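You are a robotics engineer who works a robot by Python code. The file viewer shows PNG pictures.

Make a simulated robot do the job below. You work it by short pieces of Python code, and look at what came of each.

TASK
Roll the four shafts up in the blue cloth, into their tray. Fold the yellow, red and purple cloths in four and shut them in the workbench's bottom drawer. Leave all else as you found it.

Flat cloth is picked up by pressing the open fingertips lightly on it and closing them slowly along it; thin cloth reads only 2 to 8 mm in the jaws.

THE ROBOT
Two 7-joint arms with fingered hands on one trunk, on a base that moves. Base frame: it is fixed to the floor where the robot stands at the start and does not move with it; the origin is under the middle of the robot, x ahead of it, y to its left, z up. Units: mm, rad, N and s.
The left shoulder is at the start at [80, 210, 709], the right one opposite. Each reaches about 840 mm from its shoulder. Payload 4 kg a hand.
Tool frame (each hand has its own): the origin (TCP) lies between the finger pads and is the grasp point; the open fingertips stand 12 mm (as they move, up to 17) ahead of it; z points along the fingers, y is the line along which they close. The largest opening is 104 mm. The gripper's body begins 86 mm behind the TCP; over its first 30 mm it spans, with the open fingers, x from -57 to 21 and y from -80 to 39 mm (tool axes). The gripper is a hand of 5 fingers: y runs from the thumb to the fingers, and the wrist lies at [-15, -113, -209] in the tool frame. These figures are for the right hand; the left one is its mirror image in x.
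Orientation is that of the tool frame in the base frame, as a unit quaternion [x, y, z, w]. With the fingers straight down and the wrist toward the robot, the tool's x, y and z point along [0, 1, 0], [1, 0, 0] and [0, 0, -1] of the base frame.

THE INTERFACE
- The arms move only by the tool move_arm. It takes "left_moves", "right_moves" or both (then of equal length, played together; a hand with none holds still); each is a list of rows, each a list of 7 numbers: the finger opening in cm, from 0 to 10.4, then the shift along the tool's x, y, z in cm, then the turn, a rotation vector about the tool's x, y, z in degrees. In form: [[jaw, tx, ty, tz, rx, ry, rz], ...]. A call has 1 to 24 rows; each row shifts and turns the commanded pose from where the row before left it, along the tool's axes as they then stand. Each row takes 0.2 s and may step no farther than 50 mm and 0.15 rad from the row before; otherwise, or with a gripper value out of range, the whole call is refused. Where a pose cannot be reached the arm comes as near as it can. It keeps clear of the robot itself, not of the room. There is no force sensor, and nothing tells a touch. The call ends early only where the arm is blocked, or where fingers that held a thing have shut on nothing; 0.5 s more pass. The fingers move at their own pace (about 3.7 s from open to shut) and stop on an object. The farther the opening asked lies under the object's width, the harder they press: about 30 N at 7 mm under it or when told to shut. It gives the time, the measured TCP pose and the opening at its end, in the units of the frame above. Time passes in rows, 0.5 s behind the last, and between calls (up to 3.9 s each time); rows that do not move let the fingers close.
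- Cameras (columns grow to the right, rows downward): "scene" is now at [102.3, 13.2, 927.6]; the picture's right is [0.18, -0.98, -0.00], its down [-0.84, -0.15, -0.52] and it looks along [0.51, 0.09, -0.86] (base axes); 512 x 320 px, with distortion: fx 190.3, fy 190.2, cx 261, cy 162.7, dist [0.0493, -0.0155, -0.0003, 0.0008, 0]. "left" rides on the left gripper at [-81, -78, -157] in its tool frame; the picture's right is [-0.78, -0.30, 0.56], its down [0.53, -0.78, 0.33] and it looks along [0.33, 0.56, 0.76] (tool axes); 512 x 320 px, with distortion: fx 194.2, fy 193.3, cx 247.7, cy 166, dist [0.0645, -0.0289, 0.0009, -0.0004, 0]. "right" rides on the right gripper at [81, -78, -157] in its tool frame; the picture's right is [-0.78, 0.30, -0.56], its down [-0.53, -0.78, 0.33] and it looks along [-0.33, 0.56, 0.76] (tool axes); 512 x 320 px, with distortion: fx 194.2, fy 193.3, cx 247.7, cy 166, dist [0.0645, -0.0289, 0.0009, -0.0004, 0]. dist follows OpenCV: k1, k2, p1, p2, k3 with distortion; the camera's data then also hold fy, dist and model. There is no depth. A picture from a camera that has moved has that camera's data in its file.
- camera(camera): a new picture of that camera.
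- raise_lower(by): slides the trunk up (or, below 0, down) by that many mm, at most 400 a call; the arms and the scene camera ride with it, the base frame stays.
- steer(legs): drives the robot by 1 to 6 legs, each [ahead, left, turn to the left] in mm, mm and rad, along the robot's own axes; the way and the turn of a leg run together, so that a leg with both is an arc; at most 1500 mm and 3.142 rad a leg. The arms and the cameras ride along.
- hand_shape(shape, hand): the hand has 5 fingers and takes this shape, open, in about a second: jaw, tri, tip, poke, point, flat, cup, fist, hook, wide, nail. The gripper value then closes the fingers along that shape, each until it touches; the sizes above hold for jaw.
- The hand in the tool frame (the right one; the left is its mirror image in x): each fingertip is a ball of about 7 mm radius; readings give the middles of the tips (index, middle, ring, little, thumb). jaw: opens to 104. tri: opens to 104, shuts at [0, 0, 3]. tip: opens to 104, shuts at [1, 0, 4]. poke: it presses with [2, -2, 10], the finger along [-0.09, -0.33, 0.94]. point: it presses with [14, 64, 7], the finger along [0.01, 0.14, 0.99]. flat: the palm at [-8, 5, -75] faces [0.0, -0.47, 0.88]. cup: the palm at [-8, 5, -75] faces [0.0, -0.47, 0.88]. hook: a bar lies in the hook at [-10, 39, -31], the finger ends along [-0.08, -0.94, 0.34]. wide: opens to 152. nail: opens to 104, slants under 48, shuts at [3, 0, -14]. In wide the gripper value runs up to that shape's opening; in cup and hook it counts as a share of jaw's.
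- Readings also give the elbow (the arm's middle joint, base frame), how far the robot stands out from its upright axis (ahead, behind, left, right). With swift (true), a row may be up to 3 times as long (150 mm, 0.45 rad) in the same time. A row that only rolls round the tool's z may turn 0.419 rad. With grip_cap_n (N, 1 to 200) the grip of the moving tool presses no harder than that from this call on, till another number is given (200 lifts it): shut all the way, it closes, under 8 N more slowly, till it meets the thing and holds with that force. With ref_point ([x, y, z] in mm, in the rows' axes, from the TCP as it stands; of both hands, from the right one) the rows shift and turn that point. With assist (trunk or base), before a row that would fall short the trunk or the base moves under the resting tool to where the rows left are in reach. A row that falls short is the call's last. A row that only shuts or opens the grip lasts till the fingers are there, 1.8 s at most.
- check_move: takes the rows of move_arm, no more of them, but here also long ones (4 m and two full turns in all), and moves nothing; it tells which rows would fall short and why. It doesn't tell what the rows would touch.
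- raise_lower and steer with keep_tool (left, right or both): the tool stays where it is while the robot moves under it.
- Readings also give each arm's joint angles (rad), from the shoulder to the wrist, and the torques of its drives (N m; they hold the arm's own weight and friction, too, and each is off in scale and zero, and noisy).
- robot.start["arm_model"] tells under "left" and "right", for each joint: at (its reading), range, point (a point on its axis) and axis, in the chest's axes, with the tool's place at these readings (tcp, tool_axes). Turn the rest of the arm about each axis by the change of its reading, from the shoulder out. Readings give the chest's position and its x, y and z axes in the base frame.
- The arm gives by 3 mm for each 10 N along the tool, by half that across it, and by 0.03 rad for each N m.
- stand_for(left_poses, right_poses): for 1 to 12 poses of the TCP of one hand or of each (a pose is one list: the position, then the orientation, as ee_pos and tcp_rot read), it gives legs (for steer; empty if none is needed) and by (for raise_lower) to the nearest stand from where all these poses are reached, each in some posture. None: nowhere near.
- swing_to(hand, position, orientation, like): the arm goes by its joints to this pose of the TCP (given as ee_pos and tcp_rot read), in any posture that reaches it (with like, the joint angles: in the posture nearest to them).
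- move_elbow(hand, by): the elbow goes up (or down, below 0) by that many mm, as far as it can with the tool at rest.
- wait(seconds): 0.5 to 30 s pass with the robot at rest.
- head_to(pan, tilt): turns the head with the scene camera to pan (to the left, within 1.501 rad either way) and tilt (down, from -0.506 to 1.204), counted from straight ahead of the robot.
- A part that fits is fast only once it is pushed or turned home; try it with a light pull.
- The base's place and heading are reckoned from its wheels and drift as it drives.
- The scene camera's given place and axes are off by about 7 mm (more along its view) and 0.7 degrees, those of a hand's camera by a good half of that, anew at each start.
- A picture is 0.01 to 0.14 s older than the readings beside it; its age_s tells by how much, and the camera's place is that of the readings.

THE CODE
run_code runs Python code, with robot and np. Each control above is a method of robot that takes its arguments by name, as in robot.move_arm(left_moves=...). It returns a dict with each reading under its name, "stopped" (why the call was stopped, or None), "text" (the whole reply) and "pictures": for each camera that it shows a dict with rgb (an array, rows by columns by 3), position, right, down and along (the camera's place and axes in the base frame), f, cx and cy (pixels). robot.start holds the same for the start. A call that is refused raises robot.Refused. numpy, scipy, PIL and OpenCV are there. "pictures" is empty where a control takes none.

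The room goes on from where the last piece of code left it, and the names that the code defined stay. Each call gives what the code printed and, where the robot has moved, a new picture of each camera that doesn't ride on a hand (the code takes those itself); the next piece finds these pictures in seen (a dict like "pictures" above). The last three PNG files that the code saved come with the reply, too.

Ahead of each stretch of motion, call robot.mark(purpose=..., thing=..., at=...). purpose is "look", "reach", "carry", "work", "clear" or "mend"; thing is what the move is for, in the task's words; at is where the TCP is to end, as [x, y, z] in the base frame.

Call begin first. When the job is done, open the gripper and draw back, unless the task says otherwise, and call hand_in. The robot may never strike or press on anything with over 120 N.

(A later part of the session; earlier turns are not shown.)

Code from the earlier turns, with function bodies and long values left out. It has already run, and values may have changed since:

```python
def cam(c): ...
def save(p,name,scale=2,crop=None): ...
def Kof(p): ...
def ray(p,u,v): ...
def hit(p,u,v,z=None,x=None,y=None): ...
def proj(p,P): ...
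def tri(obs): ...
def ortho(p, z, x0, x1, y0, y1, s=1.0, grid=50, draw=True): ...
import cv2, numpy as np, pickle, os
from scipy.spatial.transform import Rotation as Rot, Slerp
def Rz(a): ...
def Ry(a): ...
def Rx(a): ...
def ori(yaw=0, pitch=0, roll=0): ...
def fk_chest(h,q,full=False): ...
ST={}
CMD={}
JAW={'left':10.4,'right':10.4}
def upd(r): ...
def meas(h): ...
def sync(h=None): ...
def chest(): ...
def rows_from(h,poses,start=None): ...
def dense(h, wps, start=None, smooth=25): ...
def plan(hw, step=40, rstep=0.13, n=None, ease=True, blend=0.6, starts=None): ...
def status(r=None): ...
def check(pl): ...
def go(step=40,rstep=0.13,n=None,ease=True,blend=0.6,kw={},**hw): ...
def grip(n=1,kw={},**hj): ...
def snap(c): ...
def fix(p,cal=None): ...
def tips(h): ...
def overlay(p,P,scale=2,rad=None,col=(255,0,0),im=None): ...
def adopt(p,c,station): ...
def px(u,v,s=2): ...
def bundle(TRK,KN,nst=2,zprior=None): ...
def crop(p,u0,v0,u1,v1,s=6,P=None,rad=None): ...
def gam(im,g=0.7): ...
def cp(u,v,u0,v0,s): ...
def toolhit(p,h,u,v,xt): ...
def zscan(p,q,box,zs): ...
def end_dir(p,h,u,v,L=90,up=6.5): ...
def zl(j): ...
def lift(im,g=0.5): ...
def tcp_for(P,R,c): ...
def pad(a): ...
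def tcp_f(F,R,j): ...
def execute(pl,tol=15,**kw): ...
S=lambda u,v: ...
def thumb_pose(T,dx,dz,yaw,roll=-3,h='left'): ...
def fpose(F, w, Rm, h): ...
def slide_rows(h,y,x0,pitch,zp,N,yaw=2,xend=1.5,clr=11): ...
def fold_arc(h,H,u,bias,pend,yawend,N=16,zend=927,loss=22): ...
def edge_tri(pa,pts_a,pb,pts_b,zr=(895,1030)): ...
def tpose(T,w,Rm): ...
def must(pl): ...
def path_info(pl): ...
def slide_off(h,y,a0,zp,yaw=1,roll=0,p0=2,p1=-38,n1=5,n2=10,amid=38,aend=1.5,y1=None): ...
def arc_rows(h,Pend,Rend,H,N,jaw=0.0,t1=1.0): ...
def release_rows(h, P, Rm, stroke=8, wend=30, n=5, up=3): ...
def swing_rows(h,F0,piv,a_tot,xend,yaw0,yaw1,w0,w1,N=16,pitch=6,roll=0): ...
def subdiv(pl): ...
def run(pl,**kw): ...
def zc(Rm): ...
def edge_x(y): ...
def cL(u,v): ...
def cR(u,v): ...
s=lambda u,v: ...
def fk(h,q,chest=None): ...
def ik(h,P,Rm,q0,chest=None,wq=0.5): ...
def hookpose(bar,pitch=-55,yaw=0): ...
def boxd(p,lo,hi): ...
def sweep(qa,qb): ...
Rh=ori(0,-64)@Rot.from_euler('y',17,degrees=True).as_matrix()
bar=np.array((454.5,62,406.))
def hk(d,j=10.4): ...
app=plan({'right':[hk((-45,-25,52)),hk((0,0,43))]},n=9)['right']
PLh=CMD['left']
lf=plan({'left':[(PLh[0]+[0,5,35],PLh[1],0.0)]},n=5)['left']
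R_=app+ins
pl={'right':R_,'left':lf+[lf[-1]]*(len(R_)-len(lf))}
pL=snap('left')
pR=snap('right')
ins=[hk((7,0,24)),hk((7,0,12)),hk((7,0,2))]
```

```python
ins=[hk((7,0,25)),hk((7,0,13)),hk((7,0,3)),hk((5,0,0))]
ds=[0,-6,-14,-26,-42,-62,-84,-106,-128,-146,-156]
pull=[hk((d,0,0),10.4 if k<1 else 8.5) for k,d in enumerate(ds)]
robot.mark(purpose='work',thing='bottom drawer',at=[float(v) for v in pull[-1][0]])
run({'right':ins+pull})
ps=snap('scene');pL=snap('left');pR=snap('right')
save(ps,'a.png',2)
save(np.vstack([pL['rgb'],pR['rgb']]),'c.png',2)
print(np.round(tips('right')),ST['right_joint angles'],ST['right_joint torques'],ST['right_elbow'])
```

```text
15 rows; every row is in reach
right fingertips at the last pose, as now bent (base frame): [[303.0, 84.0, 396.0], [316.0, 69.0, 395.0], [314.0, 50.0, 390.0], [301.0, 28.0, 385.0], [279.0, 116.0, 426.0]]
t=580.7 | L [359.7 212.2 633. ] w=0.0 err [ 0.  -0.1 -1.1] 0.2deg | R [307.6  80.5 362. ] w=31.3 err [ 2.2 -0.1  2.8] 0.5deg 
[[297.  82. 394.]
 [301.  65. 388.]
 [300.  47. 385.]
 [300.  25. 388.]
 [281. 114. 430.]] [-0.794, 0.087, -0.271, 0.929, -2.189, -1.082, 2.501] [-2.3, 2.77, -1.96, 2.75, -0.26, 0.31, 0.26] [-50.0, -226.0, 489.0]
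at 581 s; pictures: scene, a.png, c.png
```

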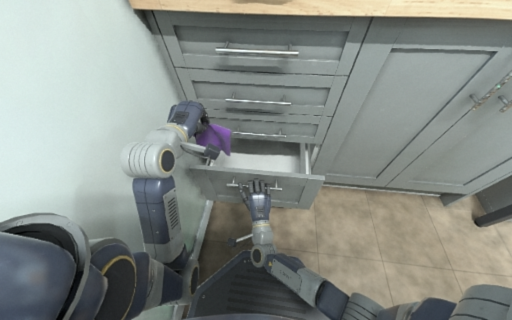

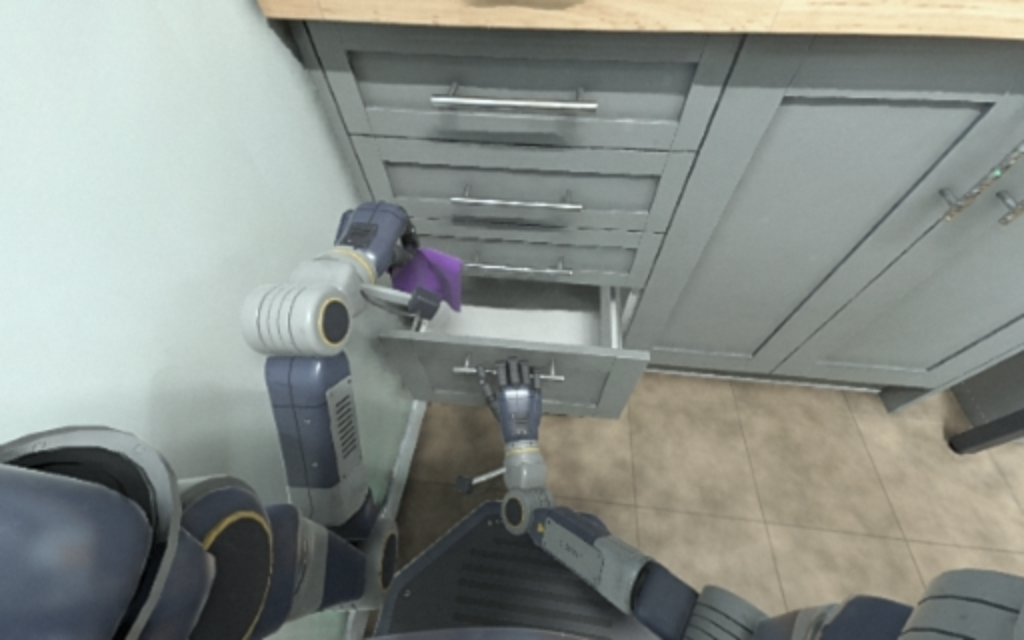

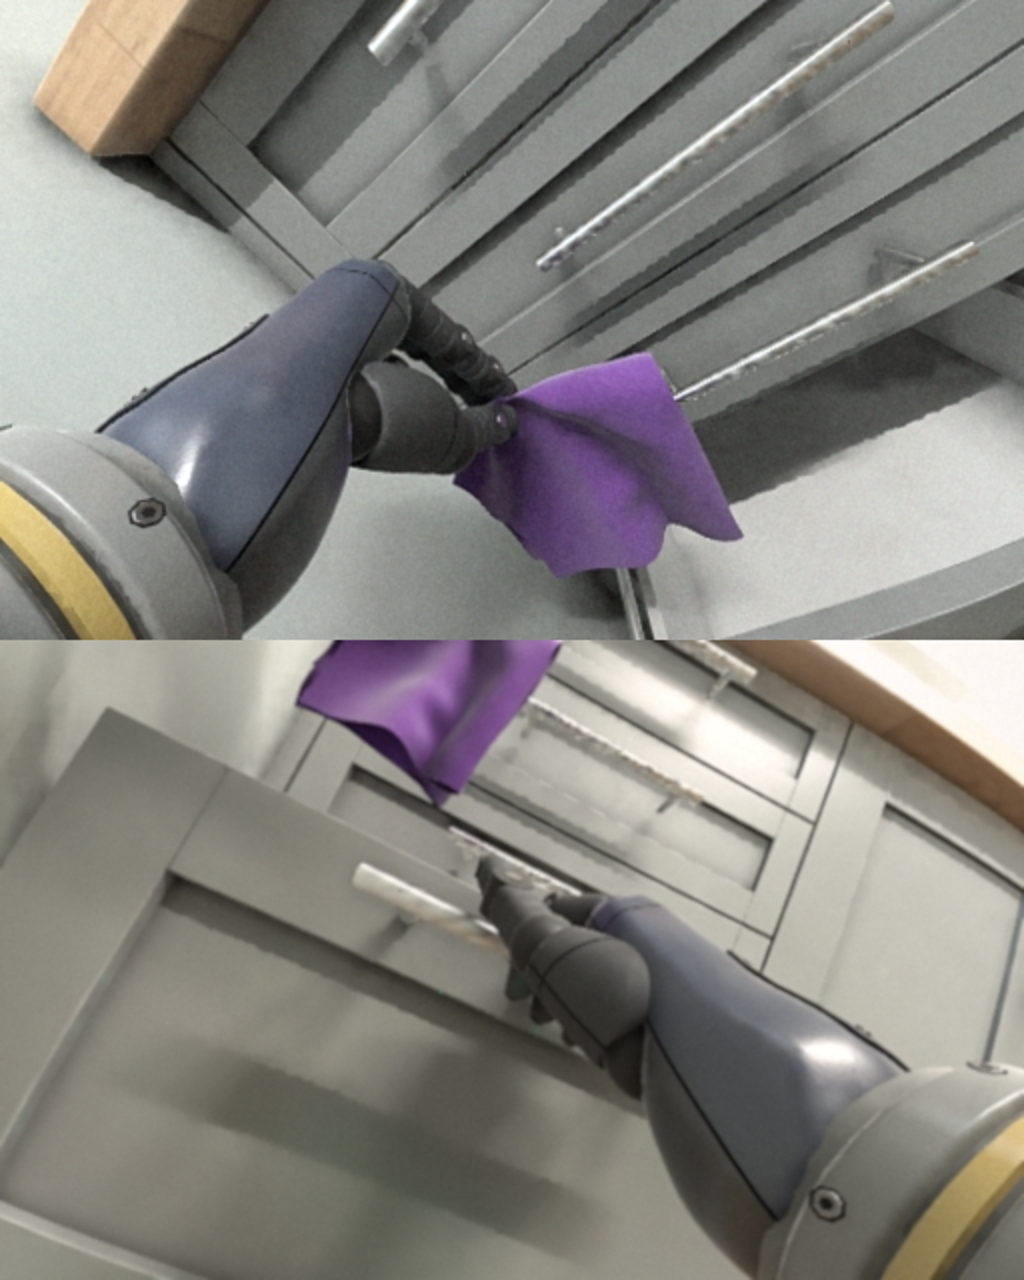

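```python
save(crop(pL,330,110,512,320,5),'a.png',1)
save(crop(ps,185,125,340,215,7),'b.png',1)
```

```text
at 581 s; pictures: a.png, b.png
```

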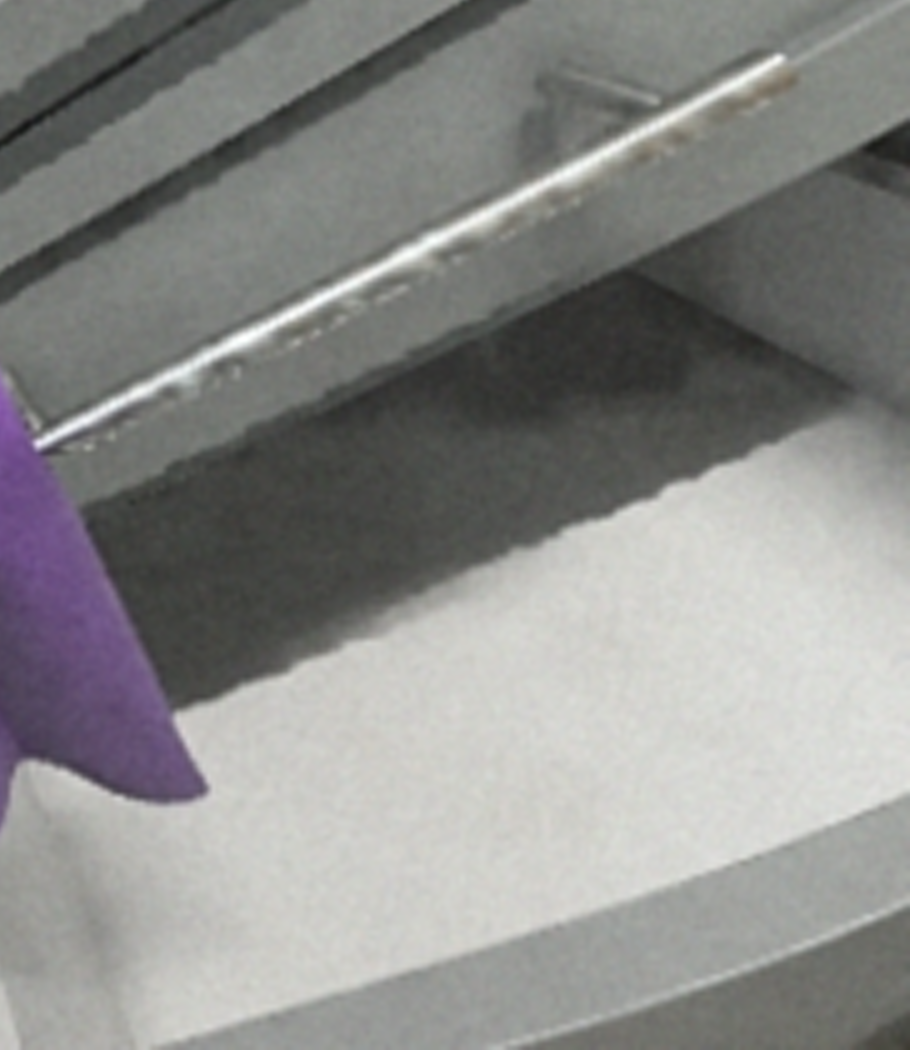

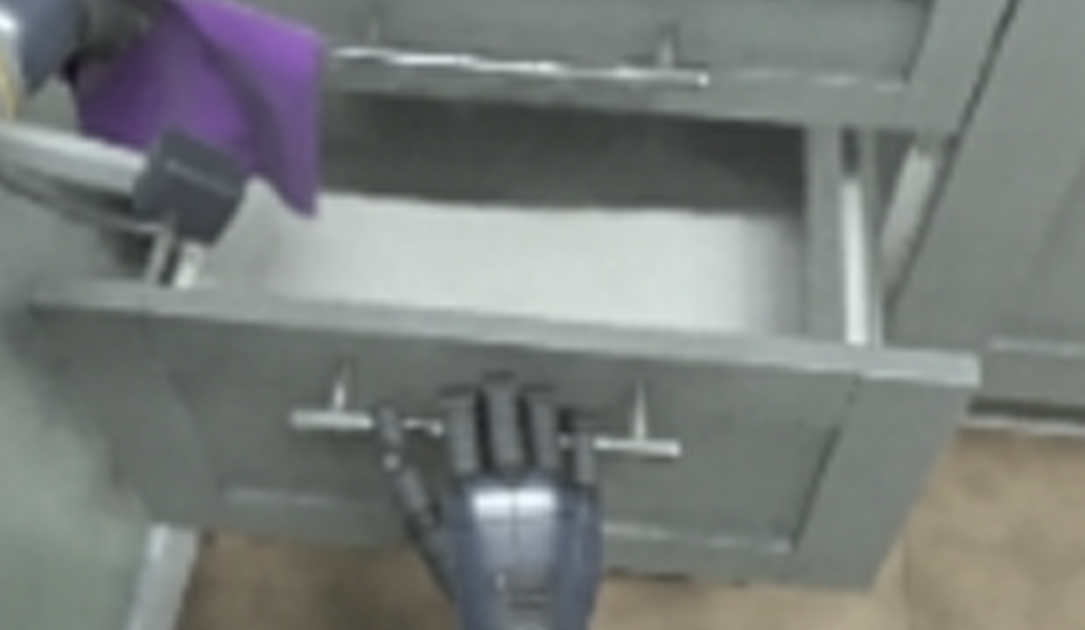

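```python
def cL(u,v): return (330+(u+.5)/5-.5,110+(v+.5)/5-.5)
def cS(u,v): return (185+(u+.5)/7-.5,125+(v+.5)/7-.5)
print('floor/right',edge_tri(pL,[cL(625,272),cL(740,332),cL(850,392)],ps,[cS(806,20),cS(803,130),cS(800,330),cS(799,420)],zr=(100,440)))
print('wall top',edge_tri(pL,[cL(830,165),cL(908,200)],ps,[cS(838,60),cS(840,130),cS(847,340),cS(850,420)],zr=(100,460)))
print('shadow edge',edge_tri(pL,[cL(175,712),cL(500,555),cL(850,398)],ps,[cS(250,190),cS(320,193),cS(560,207),cS(790,214)],zr=(100,440)))
for z in (200,250,300): print(z,np.round(hit(pL,*cL(45,820),z=z)),np.round(hit(pL,*cL(135,1030),z=z)),np.round(hit(pL,*cL(625,272),z=z)),np.round(hit(ps,*cS(803,230),z=z)))
print('front top',[np.round(hit(ps,*cS(*p),z=441)) for p in [(35,290),(35,305),(978,360),(978,385)]],[np.round(hit(pL,*cL(*p),z=441)) for p in [(160,1045),(905,800),(500,1048),(905,900)]])
print('front bottom',np.round(hit(ps,*cS(872,588),x=328)))
print('left wall top',np.round(hit(ps,*cS(183,285),x=352)),np.round(hit(ps,*cS(857,342),x=352)))
```

```text
floor/right [(array([ 750. , -128. ,  189.5]), 0.0), (array([ 679.7, -127.3,  192. ]), 0.2), (array([ 623.7, -127. ,  193.5]), 0.1)]
wall top [(array([ 602.5, -130.6,  335.5]), 0.1), (array([ 575.2, -132.2,  330.5]), 0.1)]
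shadow edge [(array([504.1, 177. , 321. ]), 0.0), (array([682.6,   7.5, 108.5]), 0.2), (array([539.4, -74.7, 296.5]), 0.0)]
200 [565. 276. 200.] [467. 270. 200.] [ 739. -123.  200.] [ 604. -127.  200.]
250 [531. 262. 250.] [442. 256. 250.] [688. -99. 250.] [ 565. -120.  250.]
300 [496. 247. 300.] [417. 243. 300.] [636. -74. 300.] [ 526. -112.  300.]
front top [array([328., 310., 441.]), array([319., 307., 441.]), array([ 344., -179.,  441.]), array([ 329., -178.,  441.])] [array([341., 200., 441.]), array([343.,  55., 441.]), array([326., 139., 441.]), array([327.,  67., 441.])]
front bottom [ 328. -177.  180.]
left wall top [352. 241. 423.] [ 352. -120.  434.]
at 581 s; pictures: none, as the robot has not moved
```

```python
ds=[-166,-186,-208,-230,-250,-266,-280,-291,-300,-306]
pull=[hk((d,0,2),8.5) for d in ds]
robot.mark(purpose='work',thing='bottom drawer',at=[float(v) for v in pull[-1][0]])
run({'right':pull})
ps=snap('scene');pL=snap('left');pR=snap('right')
save(ps,'a.png',2)
save(np.vstack([pL['rgb'],pR['rgb']]),'c.png',2)
print(np.round(tips('right')),ST['right_joint angles'],ST['right_joint torques'],ST['right_elbow'])
```

```text
10 rows; every row is in reach
right fingertips at the last pose, as now bent (base frame): [[145.0, 83.0, 392.0], [150.0, 66.0, 387.0], [149.0, 48.0, 383.0], [148.0, 27.0, 387.0], [129.0, 115.0, 429.0]]
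t=583.1 | L [359.6 212.1 633.2] w=0.0 err [-0.1 -0.2 -0.9] 0.0deg | R [157.2  79.6 362.2] w=31.3 err [ 1.8 -1.   1. ] 0.3deg 
[[146.  81. 392.]
 [151.  64. 388.]
 [150.  46. 385.]
 [149.  24. 388.]
 [130. 113. 430.]] [-1.035, -0.052, -0.529, 1.051, -1.899, -1.487, 2.3] [-2.67, 2.73, -2.7, 3.54, -0.56, 0.81, 0.12] [-67.0, -261.0, 491.0]
at 583 s; pictures: scene, a.png, c.png
```

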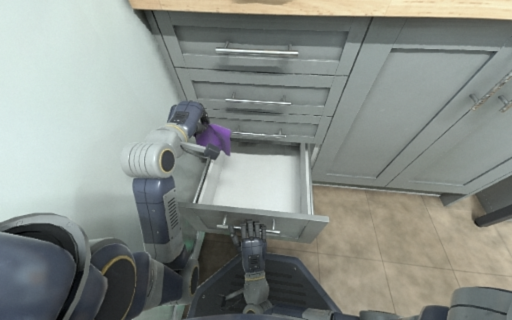

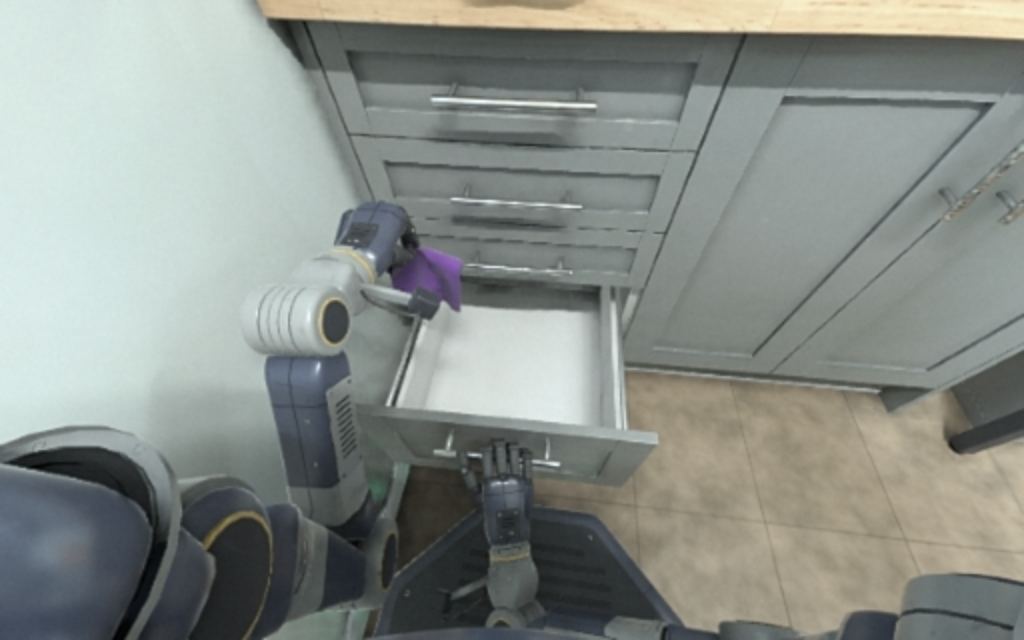

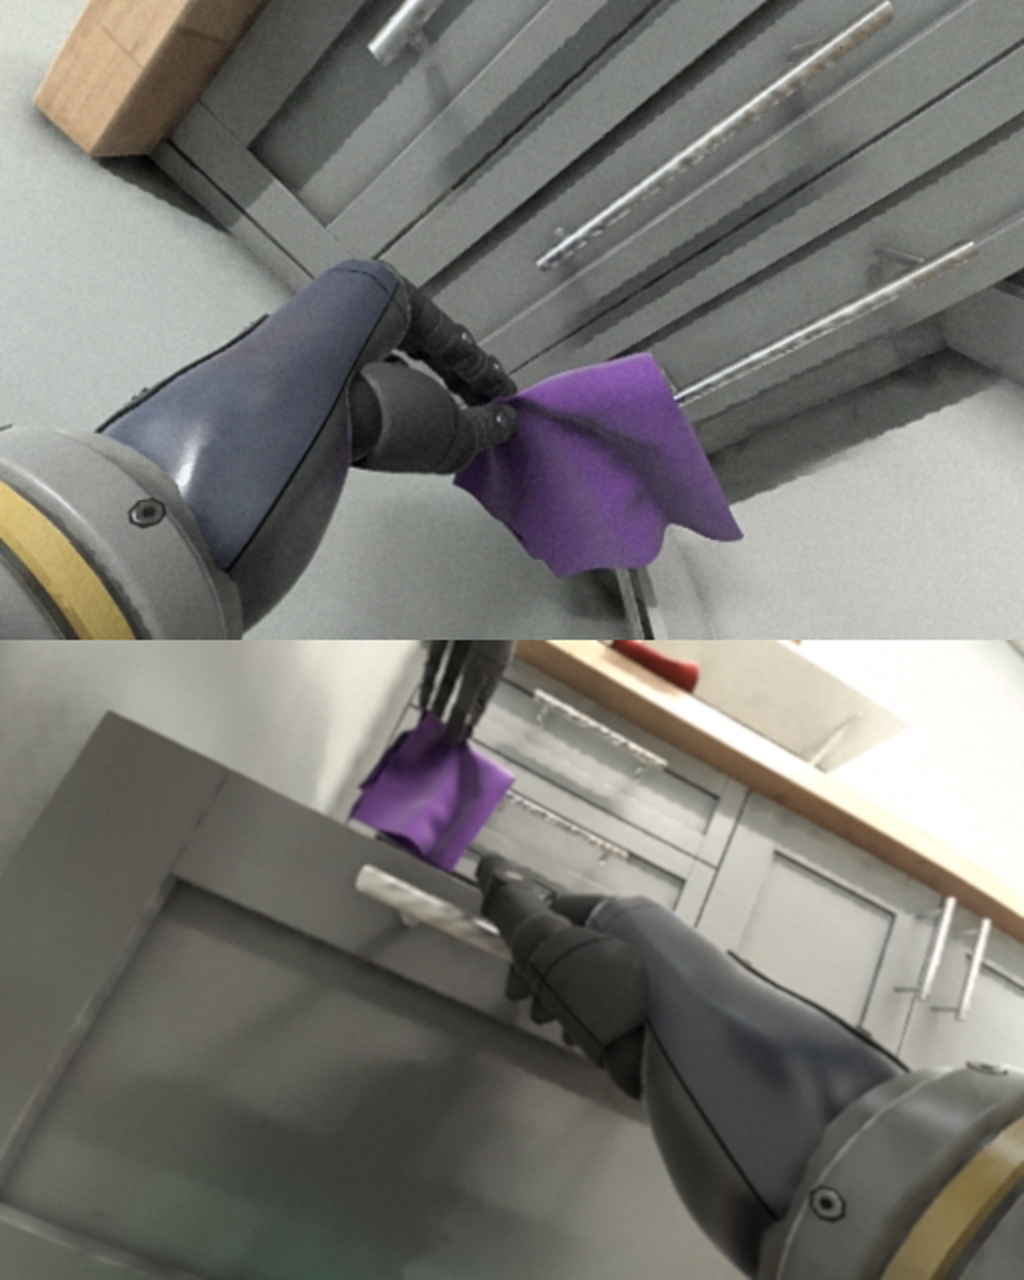

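```python
print('tail',tri([(pL,*px(741,540)),(pR,*px(455,872-640))]),tri([(pL,*px(559,576)),(pR,*px(350,819-640))]),tri([(pL,*px(652,353)),(pR,*px(515,779-640))]),tri([(pL,*px(455,482)),(pR,*px(428,713-640))]))
print([np.round(hit(ps,*px(*p),z=441)) for p in [(657,433),(657,444),(345,404)]],np.round(hit(pL,*px(947,347),z=191)))
way=[((385,120,520),-30),((400,62,410),-25),((455,58,352),-27),((512,58,335),-30),((478,58,295),-15),((435,58,248),-2),((402,58,210),8)]
for zs in (790,830,860):
    q=np.array(ST['left_joint angles']);out=[]
    for P,pit in way:
        q,e=ik('left',np.array(P,float),ori(0,pit),q,chest=(-137,-18,zs),wq=3)
        pts=fk('left',q,(-137,-18,zs))[2];E,W=pts[3],pts[5]
        d=min(np.hypot(*(E+(W-E)*t-np.array([186,0,441]))[[0,2]]) for t in np.linspace(0,1,30))
        out.append((round(e),np.round(E).astype(int).tolist(),round(d),round(q[5],2)))
    print(zs,out)
```

```text
tail (array([351.546, 156.678, 497.616]), array([2.5, 2.5])) (array([364.048, 269.399, 502.795]), array([1.5, 1.5])) (array([355.492, 139.353, 618.253]), array([0.1, 0.1])) (array([334.527, 241.106, 624.183]), array([1.2, 1.2]))
[array([ 197., -181.,  441.]), array([ 180., -179.,  441.]), array([185., 317., 441.])] [ 694. -129.  191.]
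790 [(0, [-68, 197, 490], 175, np.float64(-0.91)), (0, [-59, 199, 490], 103, np.float64(-0.75)), (0, [-16, 195, 493], 48, np.float64(-0.54)), (0, [34, 186, 504], 38, np.float64(-0.41)), (0, [40, 191, 506], 44, np.float64(-0.59)), (0, [42, 190, 507], 37, np.float64(-0.72)), (0, [51, 187, 510], 29, np.float64(-0.79))]
830 [(0, [-90, 195, 531], 189, np.float64(-0.75)), (0, [-65, 200, 530], 109, np.float64(-0.64)), (0, [-12, 195, 533], 58, np.float64(-0.46)), (0, [46, 189, 548], 57, np.float64(-0.37)), (0, [52, 196, 551], 64, np.float64(-0.49)), (0, [58, 194, 553], 58, np.float64(-0.59)), (0, [70, 187, 558], 53, np.float64(-0.63))]
860 [(0, [-101, 194, 563], 197, np.float64(-0.64)), (0, [-66, 200, 560], 111, np.float64(-0.56)), (0, [-5, 196, 564], 65, np.float64(-0.42)), (0, [63, 193, 585], 73, np.float64(-0.4)), (0, [68, 198, 587], 80, np.float64(-0.42)), (0, [76, 193, 591], 75, np.float64(-0.48)), (0, [92, 179, 600], 72, np.float64(-0.49))]
at 583 s; pictures: none, as the robot has not moved
```

```python
un=[hk((-306,0,2),10.4),hk((-307,0,6),10.4),hk((-308,0,22),10.4),hk((-309,-2,42),10.4)]
rr=plan({'right':[(un[-1][0]+[-5,-50,60],ori(12,-52),10.4),(np.array((170,-170,530.)),ori(12,-35),10.4)]},n=9,starts={'right':un[-1][:2]})['right']
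R_=un+rr
lf=plan({'left':[(np.array((380,130,545.)),ori(0,-32),0.0)]},n=len(R_))['left']
pl={'right':R_,'left':lf}
print([round(r[2],1) for r in R_])
robot.mark(purpose='clear',thing='bottom drawer',at=[170,-170,530])
run(pl)
robot.mark(purpose='carry',thing='purple cloth',at=[390,58,212])
upd(robot.raise_lower(by=75,keep_tool='left'));sync();print(ST['stopped'],ST['chest position']);status()
ps=snap('scene');pL=snap('left');pR=snap('right')
save(ps,'a.png',2)
save(np.vstack([pL['rgb'],pR['rgb']]),'c.png',2)
print(ST['left_joint angles'],ST['left_elbow'],ST['right_joint angles'],ST['right_elbow'])
```

```text
[10.4, 10.4, 10.4, 10.4, 8.9, 9.8, 10.4, 10.4, 10.4, 10.4, 10.4, 10.4, 10.4]
13 rows; every row is in reach
left fingertips at the last pose, as now bent (base frame): [[389.0, 126.0, 543.0], [389.0, 141.0, 543.0], [376.0, 157.0, 544.0], [375.0, 172.0, 555.0], [375.0, 131.0, 536.0]]
right fingertips at the last pose, as now bent (base frame): [[174.0, -160.0, 561.0], [178.0, -177.0, 558.0], [176.0, -196.0, 560.0], [177.0, -215.0, 569.0], [176.0, -118.0, 592.0]]
t=586.7 | L [380.2 130.  544.5] w=0.0 err [ 0.2  0.  -0.5] 0.2deg | R [ 170.1 -168.8  529.6] w=40.0 err [ 0.1  1.2 -0.4] 0.3deg 
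None [-138.0, -17.5, 864.4]
t=588.8 | L [379.9 130.1 543.8] w=0.0 err [0. 0. 0.] 0.0deg | R [ 170.3 -168.6  604. ] w=40.0 err [0. 0. 0.] 0.0deg 
[0.096, -0.103, -0.276, 1.922, -0.3, -0.646, 0.283] [-109.0, 194.0, 568.0] [-0.939, -1.152, 0.131, 2.485, -1.232, -0.628, 1.539] [-228.0, -453.0, 761.0]
at 589 s; pictures: scene, a.png, c.png
```

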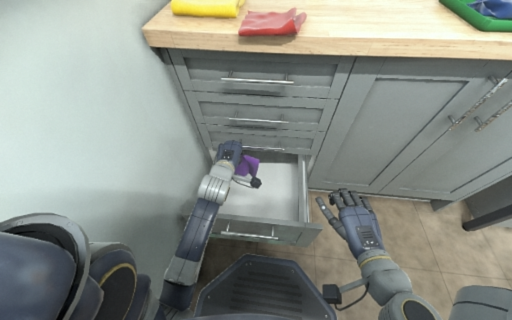

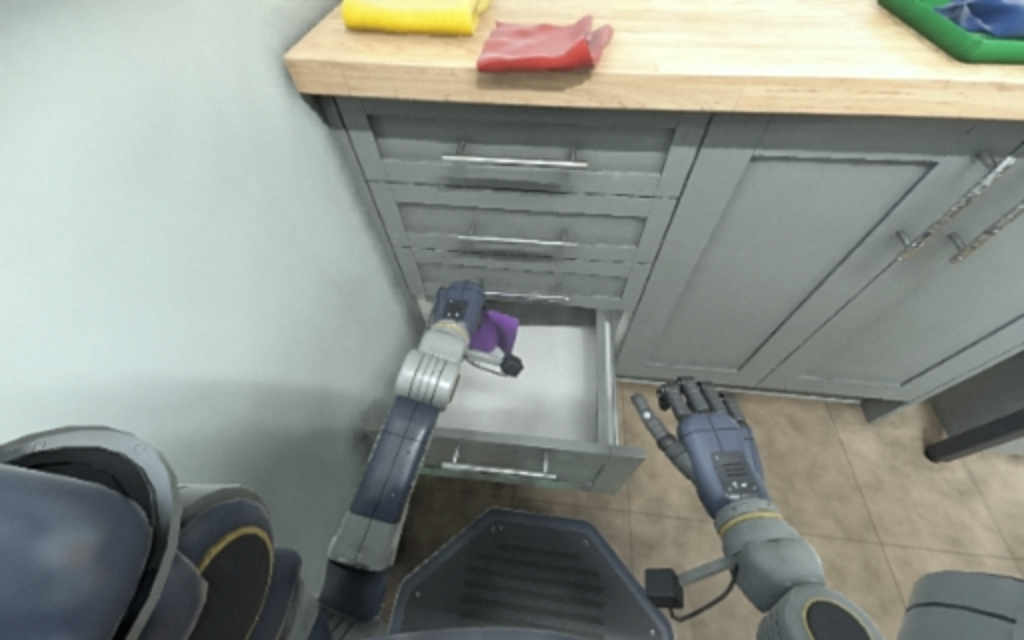

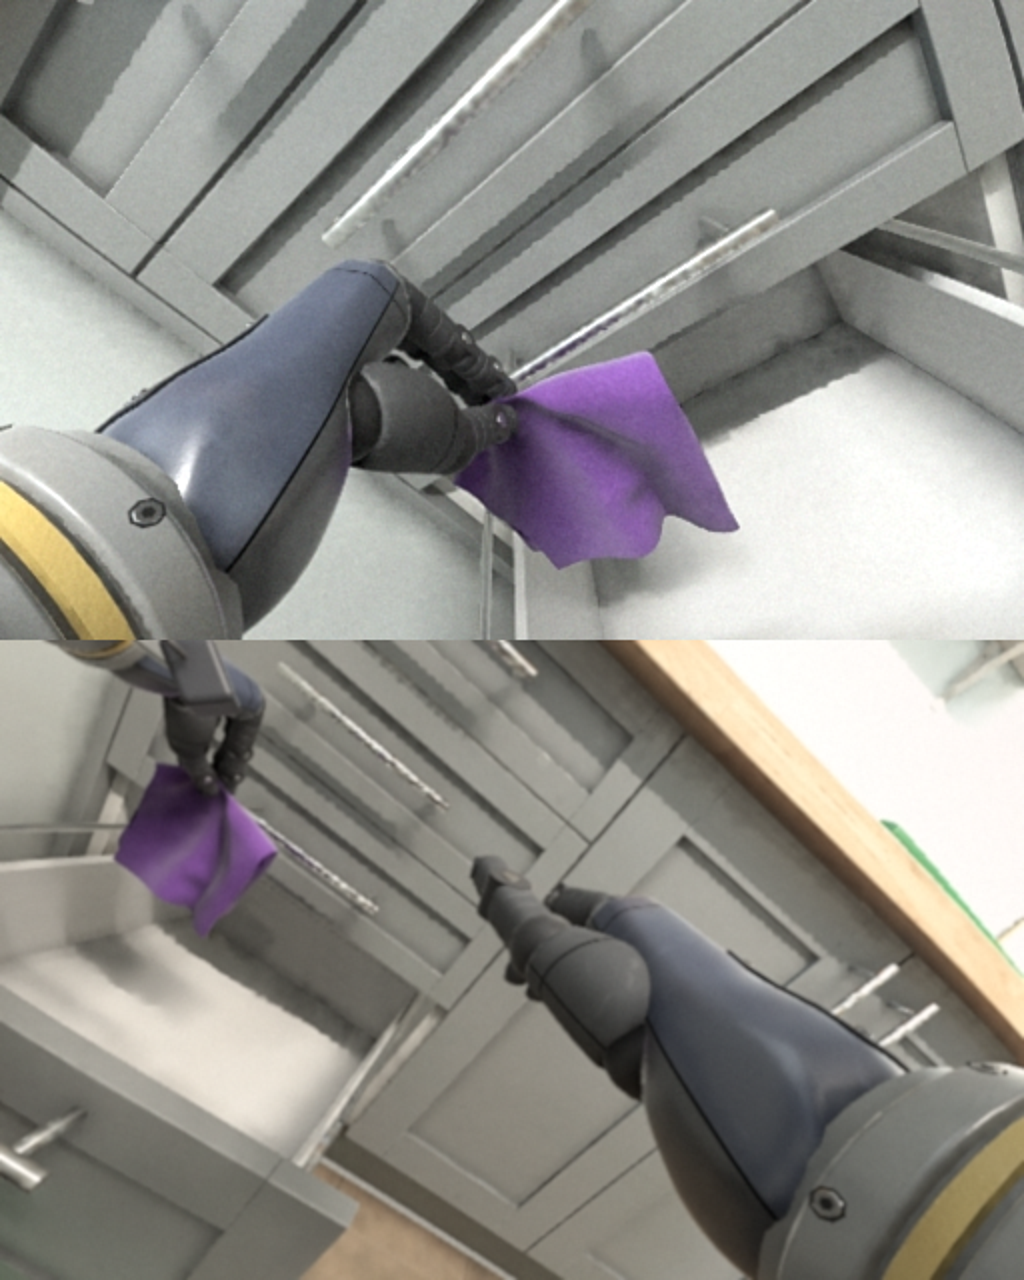

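```python
print('corner',[np.round(hit(pL,*px(841,320),z=z)) for z in (185,191,197)])
print('right rail',edge_tri(pL,[px(900,228),px(1000,254)],pR,[px(440,1015-640),px(380,1075-640),px(320,1145-640)],zr=(300,470)))
print('right rail hit',[np.round(hit(pL,*px(950,241),y=-137)),np.round(hit(ps,*px(617,380),y=-137))])
print('left rail',edge_tri(pL,[px(487,530),px(486,630)],pR,[px(0,828-640),px(125,826-640),px(200,825-640)],zr=(300,470)))
print('drawer3 bottom',tri([(pL,*px(966,171)),(pR,*px(421,990-640))]))
print('handle right end',tri([(ps,*px(556,476)),(pR,*px(36,1178-640))]))
wp=[(np.array((392,75,430.)),ori(0,-33),0.0),(np.array((440,58,355.)),ori(0,-36),0.0),(np.array((500,58,338.)),ori(0,-38),0.0),(np.array((528,58,336.)),ori(0,-38),0.0)]
a=plan({'left':wp},n=10)['left']
b=[(np.array((x,58,z),float),ori(0,p),0.0) for x,z,p in [(520,329,-36),(503,319,-31),(484,307,-25),(465,293,-19),(447,277,-13),(431,260,-7),(417,243,-1),(405,228,4),(396,217,8),(391,212,10)]]
pl={'left':a+b}
q=np.array(ST['left_joint angles'])
for P,Rm,_ in pl['left']:
    q,e=ik('left',P,Rm,q,wq=3);pts=fk('left',q)[2];E,W=pts[3],pts[5]
    d=min(np.hypot(*(E+(W-E)*t-np.array([187,0,441]))[[0,2]]) for t in np.linspace(0,1,30))
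    back=[P+Rm@np.array([0,39+(-63-39)*t,-86-123*t]) for t in np.linspace(0,1,12)]+[P+Rm@np.array([0,47,-35.]),P+Rm@np.array([0,47,-60.])]
    d3=min(min(np.hypot(p[0]-455,p[2]-510)-6,np.hypot(max(494-p[0],0),max(445-p[2],0))) for p in back)
    print(np.round(P).astype(int).tolist(),round(e),round(d),round(d3),end=' | ')
check(subdiv(pl));
```

```text
corner [array([ 703., -132.,  185.]), array([ 697., -129.,  191.]), array([ 691., -127.,  197.])]
right rail [(array([ 646.7, -186.2,  311.5]), 0.2), (array([ 527.5, -171. ,  340. ]), 0.1)]
right rail hit [array([ 517., -137.,  383.]), array([ 321., -137.,  444.])]
left rail [(array([461.3, 277.6, 382. ]), 0.1), (array([377.9, 267.9, 387. ]), 0.2)]
drawer3 bottom (array([ 481.904, -130.735,  449.349]), array([2.7, 2.7]))
handle right end (array([139.022, -34.842, 412.007]), array([2.6, 2.6]))
[382, 123, 528] 0 201 84 | [385, 108, 498] 0 173 59 | [388, 93, 467] 0 141 42 | [393, 79, 437] 0 110 40 | [406, 70, 408] 0 78 45 | [424, 64, 379] 0 50 52 | [447, 59, 356] 0 34 45 | [478, 58, 344] 0 38 29 | [511, 58, 337] 0 55 17 | [528, 58, 336] 0 69 14 | [520, 58, 329] 0 64 21 | [503, 58, 319] 0 60 32 | [484, 58, 307] 0 59 44 | [465, 58, 293] 0 59 60 | [447, 58, 277] 0 60 77 | [431, 58, 260] 0 62 93 | [417, 58, 243] 0 65 105 | [405, 58, 228] 0 67 114 | [396, 58, 217] 0 70 114 | [391, 58, 212] 0 72 115 | 20 rows; every row is in reach
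left fingertips at the last pose, as now bent (base frame): [[398.0, 55.0, 206.0], [398.0, 70.0, 206.0], [389.0, 86.0, 215.0], [396.0, 101.0, 224.0], [383.0, 60.0, 209.0]]
at 589 s; pictures: scene
```

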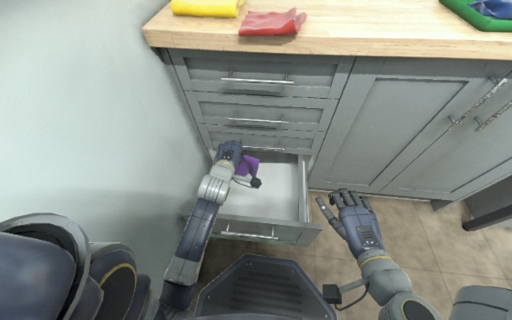

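```python
def clear_rep(rows,h='left'):
    q=np.array(ST[h+'_joint angles'])
    for P,Rm,_ in rows:
        q,e=ik(h,P,Rm,q,wq=3);pts=fk(h,q)[2];E,W=pts[3],pts[5]
        d=min(np.hypot(*(E+(W-E)*t-np.array([187,0,441]))[[0,2]]) for t in np.linspace(0,1,30))
        back=[P+Rm@np.array([0,39+(-63-39)*t,-86-123*t]) for t in np.linspace(0,1,12)]+[P+Rm@np.array([0,47,-35.]),P+Rm@np.array([0,47,-60.])]
        d3=min(min(np.hypot(p[0]-455,p[2]-510)-6,np.hypot(max(492-p[0],0),max(445-p[2],0))) for p in back)
        print(np.round(P).astype(int).tolist(),round(e),round(d),round(d3),end=' | ')
    print()
a=[(np.array(p,float),ori(0,pit),0.0) for p,pit in [((381,123,528),-30),((383,108,497),-26),((386,92,463),-22),((391,78,428),-18),((401,67,393),-15),((419,60,362),-15),((445,58,342),-18),((474,58,336),-25),((502,58,335),-32),((520,58,334),-36)]]
b=[(np.array((x,58,z),float),ori(0,p),0.0) for x,z,p in [(515,328,-35),(499,318,-30),(481,306,-24),(462,292,-18),(444,276,-12),(428,259,-6),(414,242,0),(402,227,5),(393,216,9),(388,211,11)]]
pl={'left':a+b};clear_rep(pl['left']);check(subdiv(pl));
```

```text
[381, 123, 528] 0 205 82 | [383, 108, 497] 0 188 54 | [386, 92, 463] 0 168 33 | [391, 78, 428] 0 147 33 | [401, 67, 393] 0 125 39 | [419, 60, 362] 0 101 45 | [445, 58, 342] 0 83 38 | [474, 58, 336] 0 68 24 | [502, 58, 335] 0 63 17 | [520, 58, 334] 0 66 16 | [515, 58, 328] 0 63 22 | [499, 58, 318] 0 60 32 | [481, 58, 306] 0 60 45 | [462, 58, 292] 0 61 60 | [444, 58, 276] 0 62 77 | [428, 58, 259] 0 63 93 | [414, 58, 242] 0 66 105 | [402, 58, 227] 0 69 113 | [393, 58, 216] 0 72 114 | [388, 58, 211] 0 74 115 | 
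20 rows; every row is in reach
left fingertips at the last pose, as now bent (base frame): [[394.0, 55.0, 205.0], [394.0, 70.0, 205.0], [386.0, 86.0, 214.0], [393.0, 101.0, 223.0], [380.0, 60.0, 209.0]]
at 589 s; pictures: scene
```

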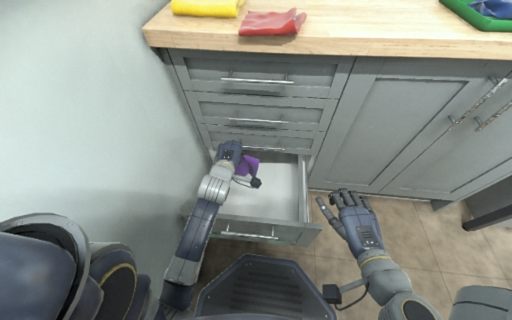

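```python
robot.mark(purpose='carry',thing='purple cloth',at=[388,58,211])
run({'left':a[:8]})
ps=snap('scene');pL=snap('left');pR=snap('right')
save(np.vstack([pL['rgb'],pR['rgb']]),'c.png',2)
print(ST['left_joint angles'],ST['left_elbow'])
clear_rep(a[8:]+b)
```

```text
8 rows; every row is in reach
left fingertips at the last pose, as now bent (base frame): [[483.0, 54.0, 335.0], [483.0, 69.0, 335.0], [471.0, 85.0, 337.0], [471.0, 100.0, 348.0], [469.0, 59.0, 329.0]]
t=591.0 | L [473.9  57.6 336.1] w=0.0 err [-0.1 -0.4  0.1] 0.4deg | R [ 170.4 -168.7  604.2] w=40.0 err [ 0.1 -0.1  0.2] 0.0deg 
[-0.133, 0.33, -0.33, 0.862, -1.114, -0.368, 1.4] [21.0, 189.0, 575.0]
[502, 58, 335] 0 63 17 | [520, 58, 334] 0 66 16 | [515, 58, 328] 0 62 22 | [499, 58, 318] 0 60 32 | [481, 58, 306] 0 60 45 | [462, 58, 292] 0 60 60 | [444, 58, 276] 0 61 77 | [428, 58, 259] 0 63 93 | [414, 58, 242] 0 66 105 | [402, 58, 227] 0 68 113 | [393, 58, 216] 0 72 114 | [388, 58, 211] 0 73 115 |
at 593 s; pictures: scene, c.png
```

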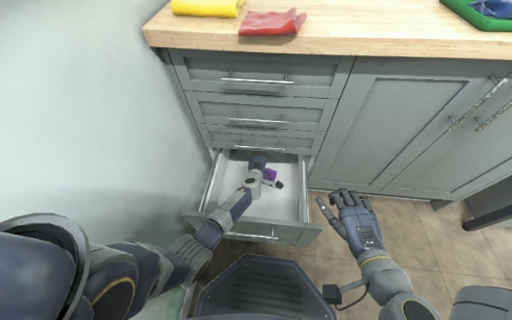

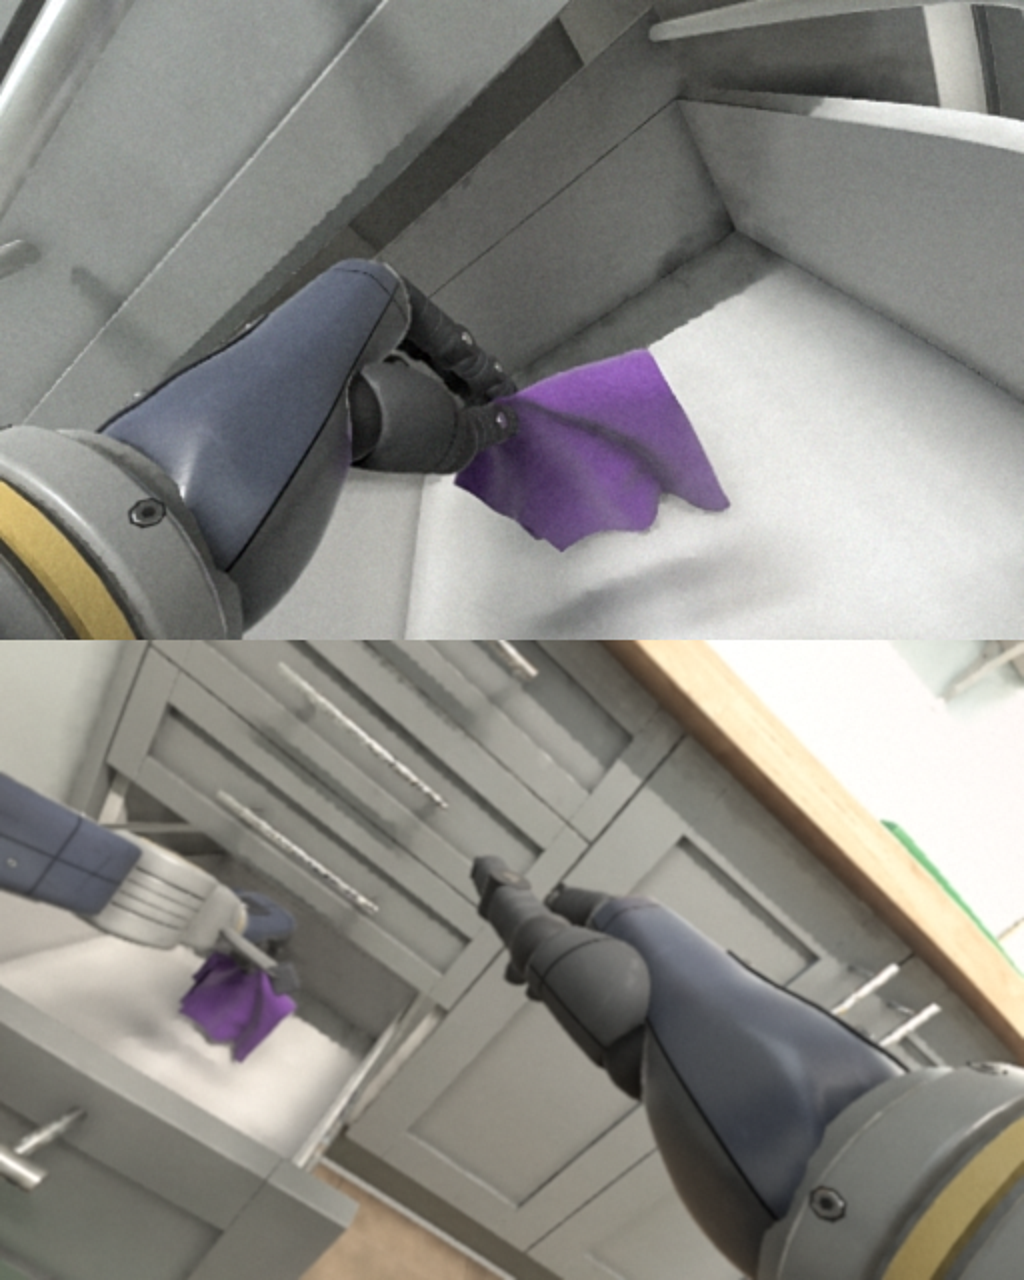

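```python
print([np.round(hit(pL,*px(735,232),z=z)) for z in (185,191,197)], tri([(pL,*px(729,508)),(pR,*px(238,1060-640))]))
run({'left':a[8:]+b})
ps=snap('scene');pL=snap('left');pR=snap('right')
save(np.vstack([pL['rgb'],pR['rgb']]),'c.png',2)
save(np.hstack([ortho(p,197,340,560,-70,170,s=2.3,grid=20) for p in (ps,pL,pR)]),'b.png',1)
print(ST['left_joint angles'],ST['left_elbow'])
```

```text
[array([ 700., -129.,  185.]), array([ 691., -127.,  191.]), array([ 683., -125.,  197.])] (array([456.056,   4.729, 205.222]), array([3.1, 3.1]))
12 rows; every row is in reach
left fingertips at the last pose, as now bent (base frame): [[394.0, 55.0, 205.0], [394.0, 70.0, 205.0], [386.0, 86.0, 214.0], [393.0, 101.0, 223.0], [380.0, 60.0, 209.0]]
t=595.6 | L [388.1  59.  211.5] w=0.0 err [0.1 1.  0.5] 0.3deg | R [ 170.4 -168.7  604.3] w=40.0 err [ 0.1 -0.1  0.3] 0.0deg 
[-0.208, 0.545, -0.328, 0.415, -0.108, -0.536, 0.604] [79.0, 170.0, 598.0]
at 596 s; pictures: scene, c.png, b.png
```

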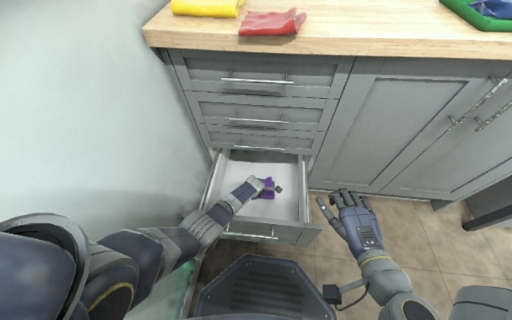

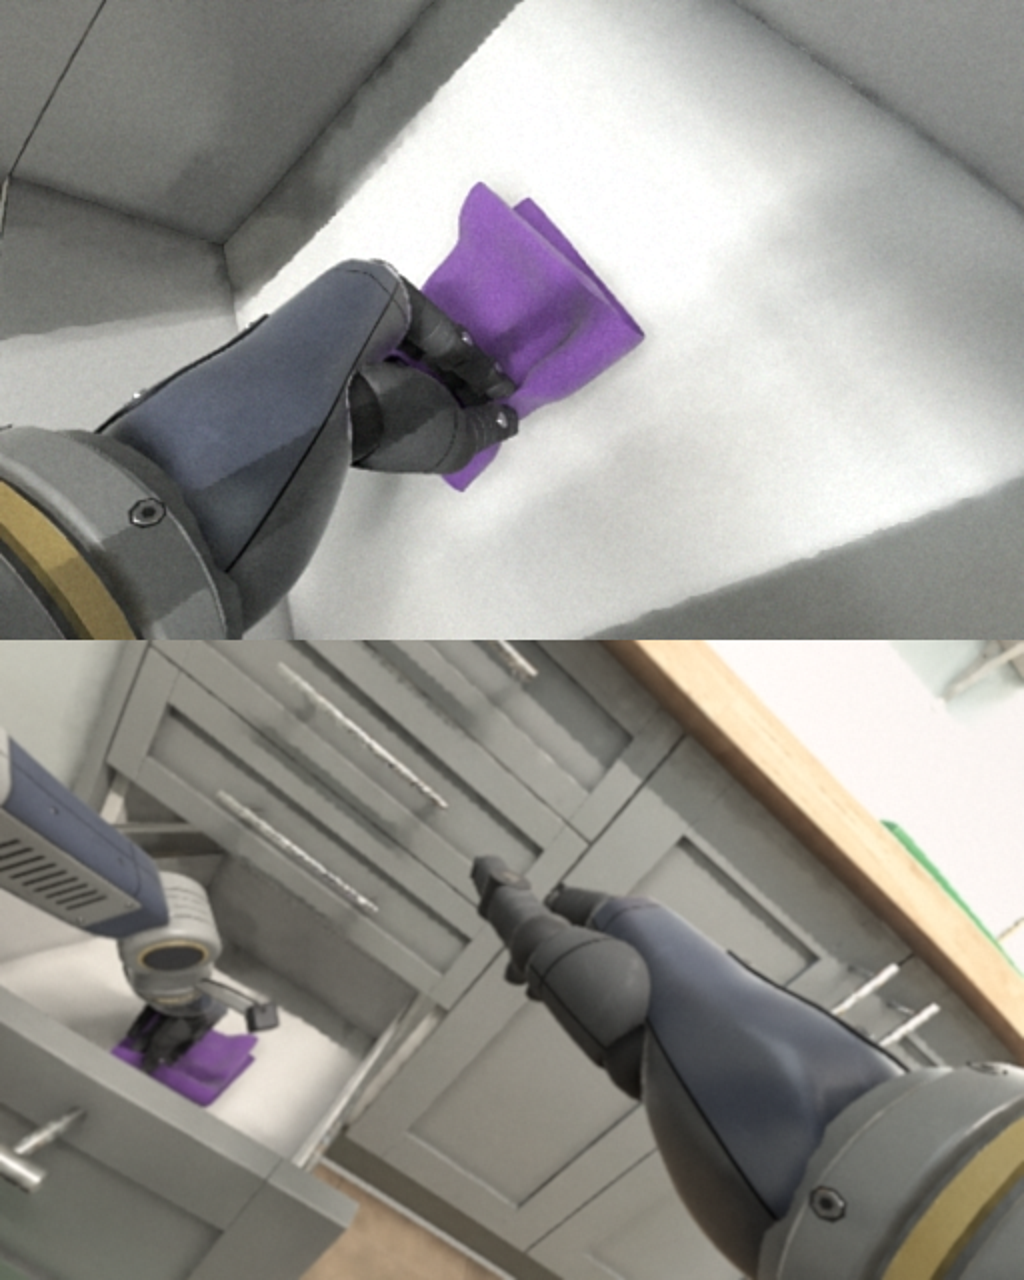

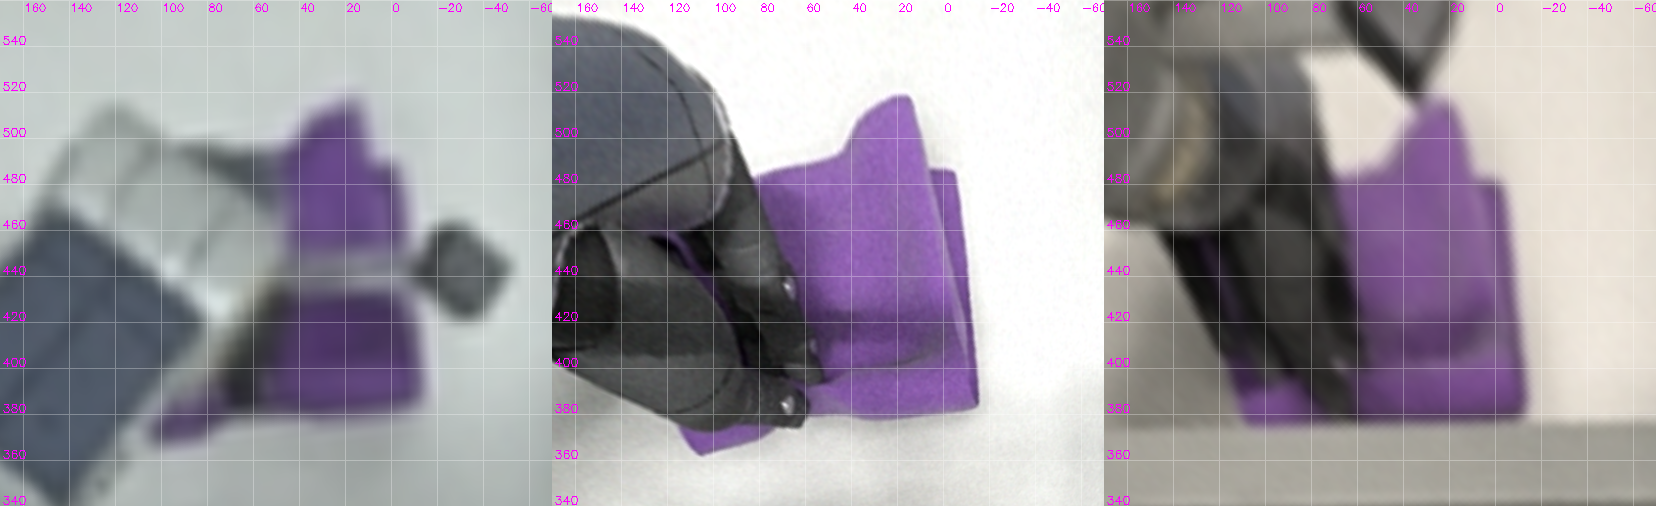

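```python
def sharp(a,k=1.0,s=12):
    a=a.astype(np.float32);g=cv2.GaussianBlur(a,(0,0),s);return np.clip(a+k*(a-g),0,255).astype(np.uint8)
save(np.hstack([sharp(crop(pL,200,80,335,255,6)),cv2.resize(sharp(crop(pR,50,170,145,245,10)),(1330,1050))[:, 300:1200]]),'a.png',1)
print(tri([(pL,*px(481,183)),(pR,*px(253,1037-640))]),tri([(pL,*px(530,199)),(pR,*px(255,1058-640))]),tri([(pL,*px(644,337)),(pR,*px(208,1105-640))]))
```

```text
(array([446.157,   2.44 , 265.66 ]), array([4.1, 4.1])) (array([481.086,  -4.255, 198.682]), array([1.4, 1.4])) (array([382.909, -13.952, 198.35 ]), array([0.8, 0.8]))
at 596 s; pictures: a.png
```

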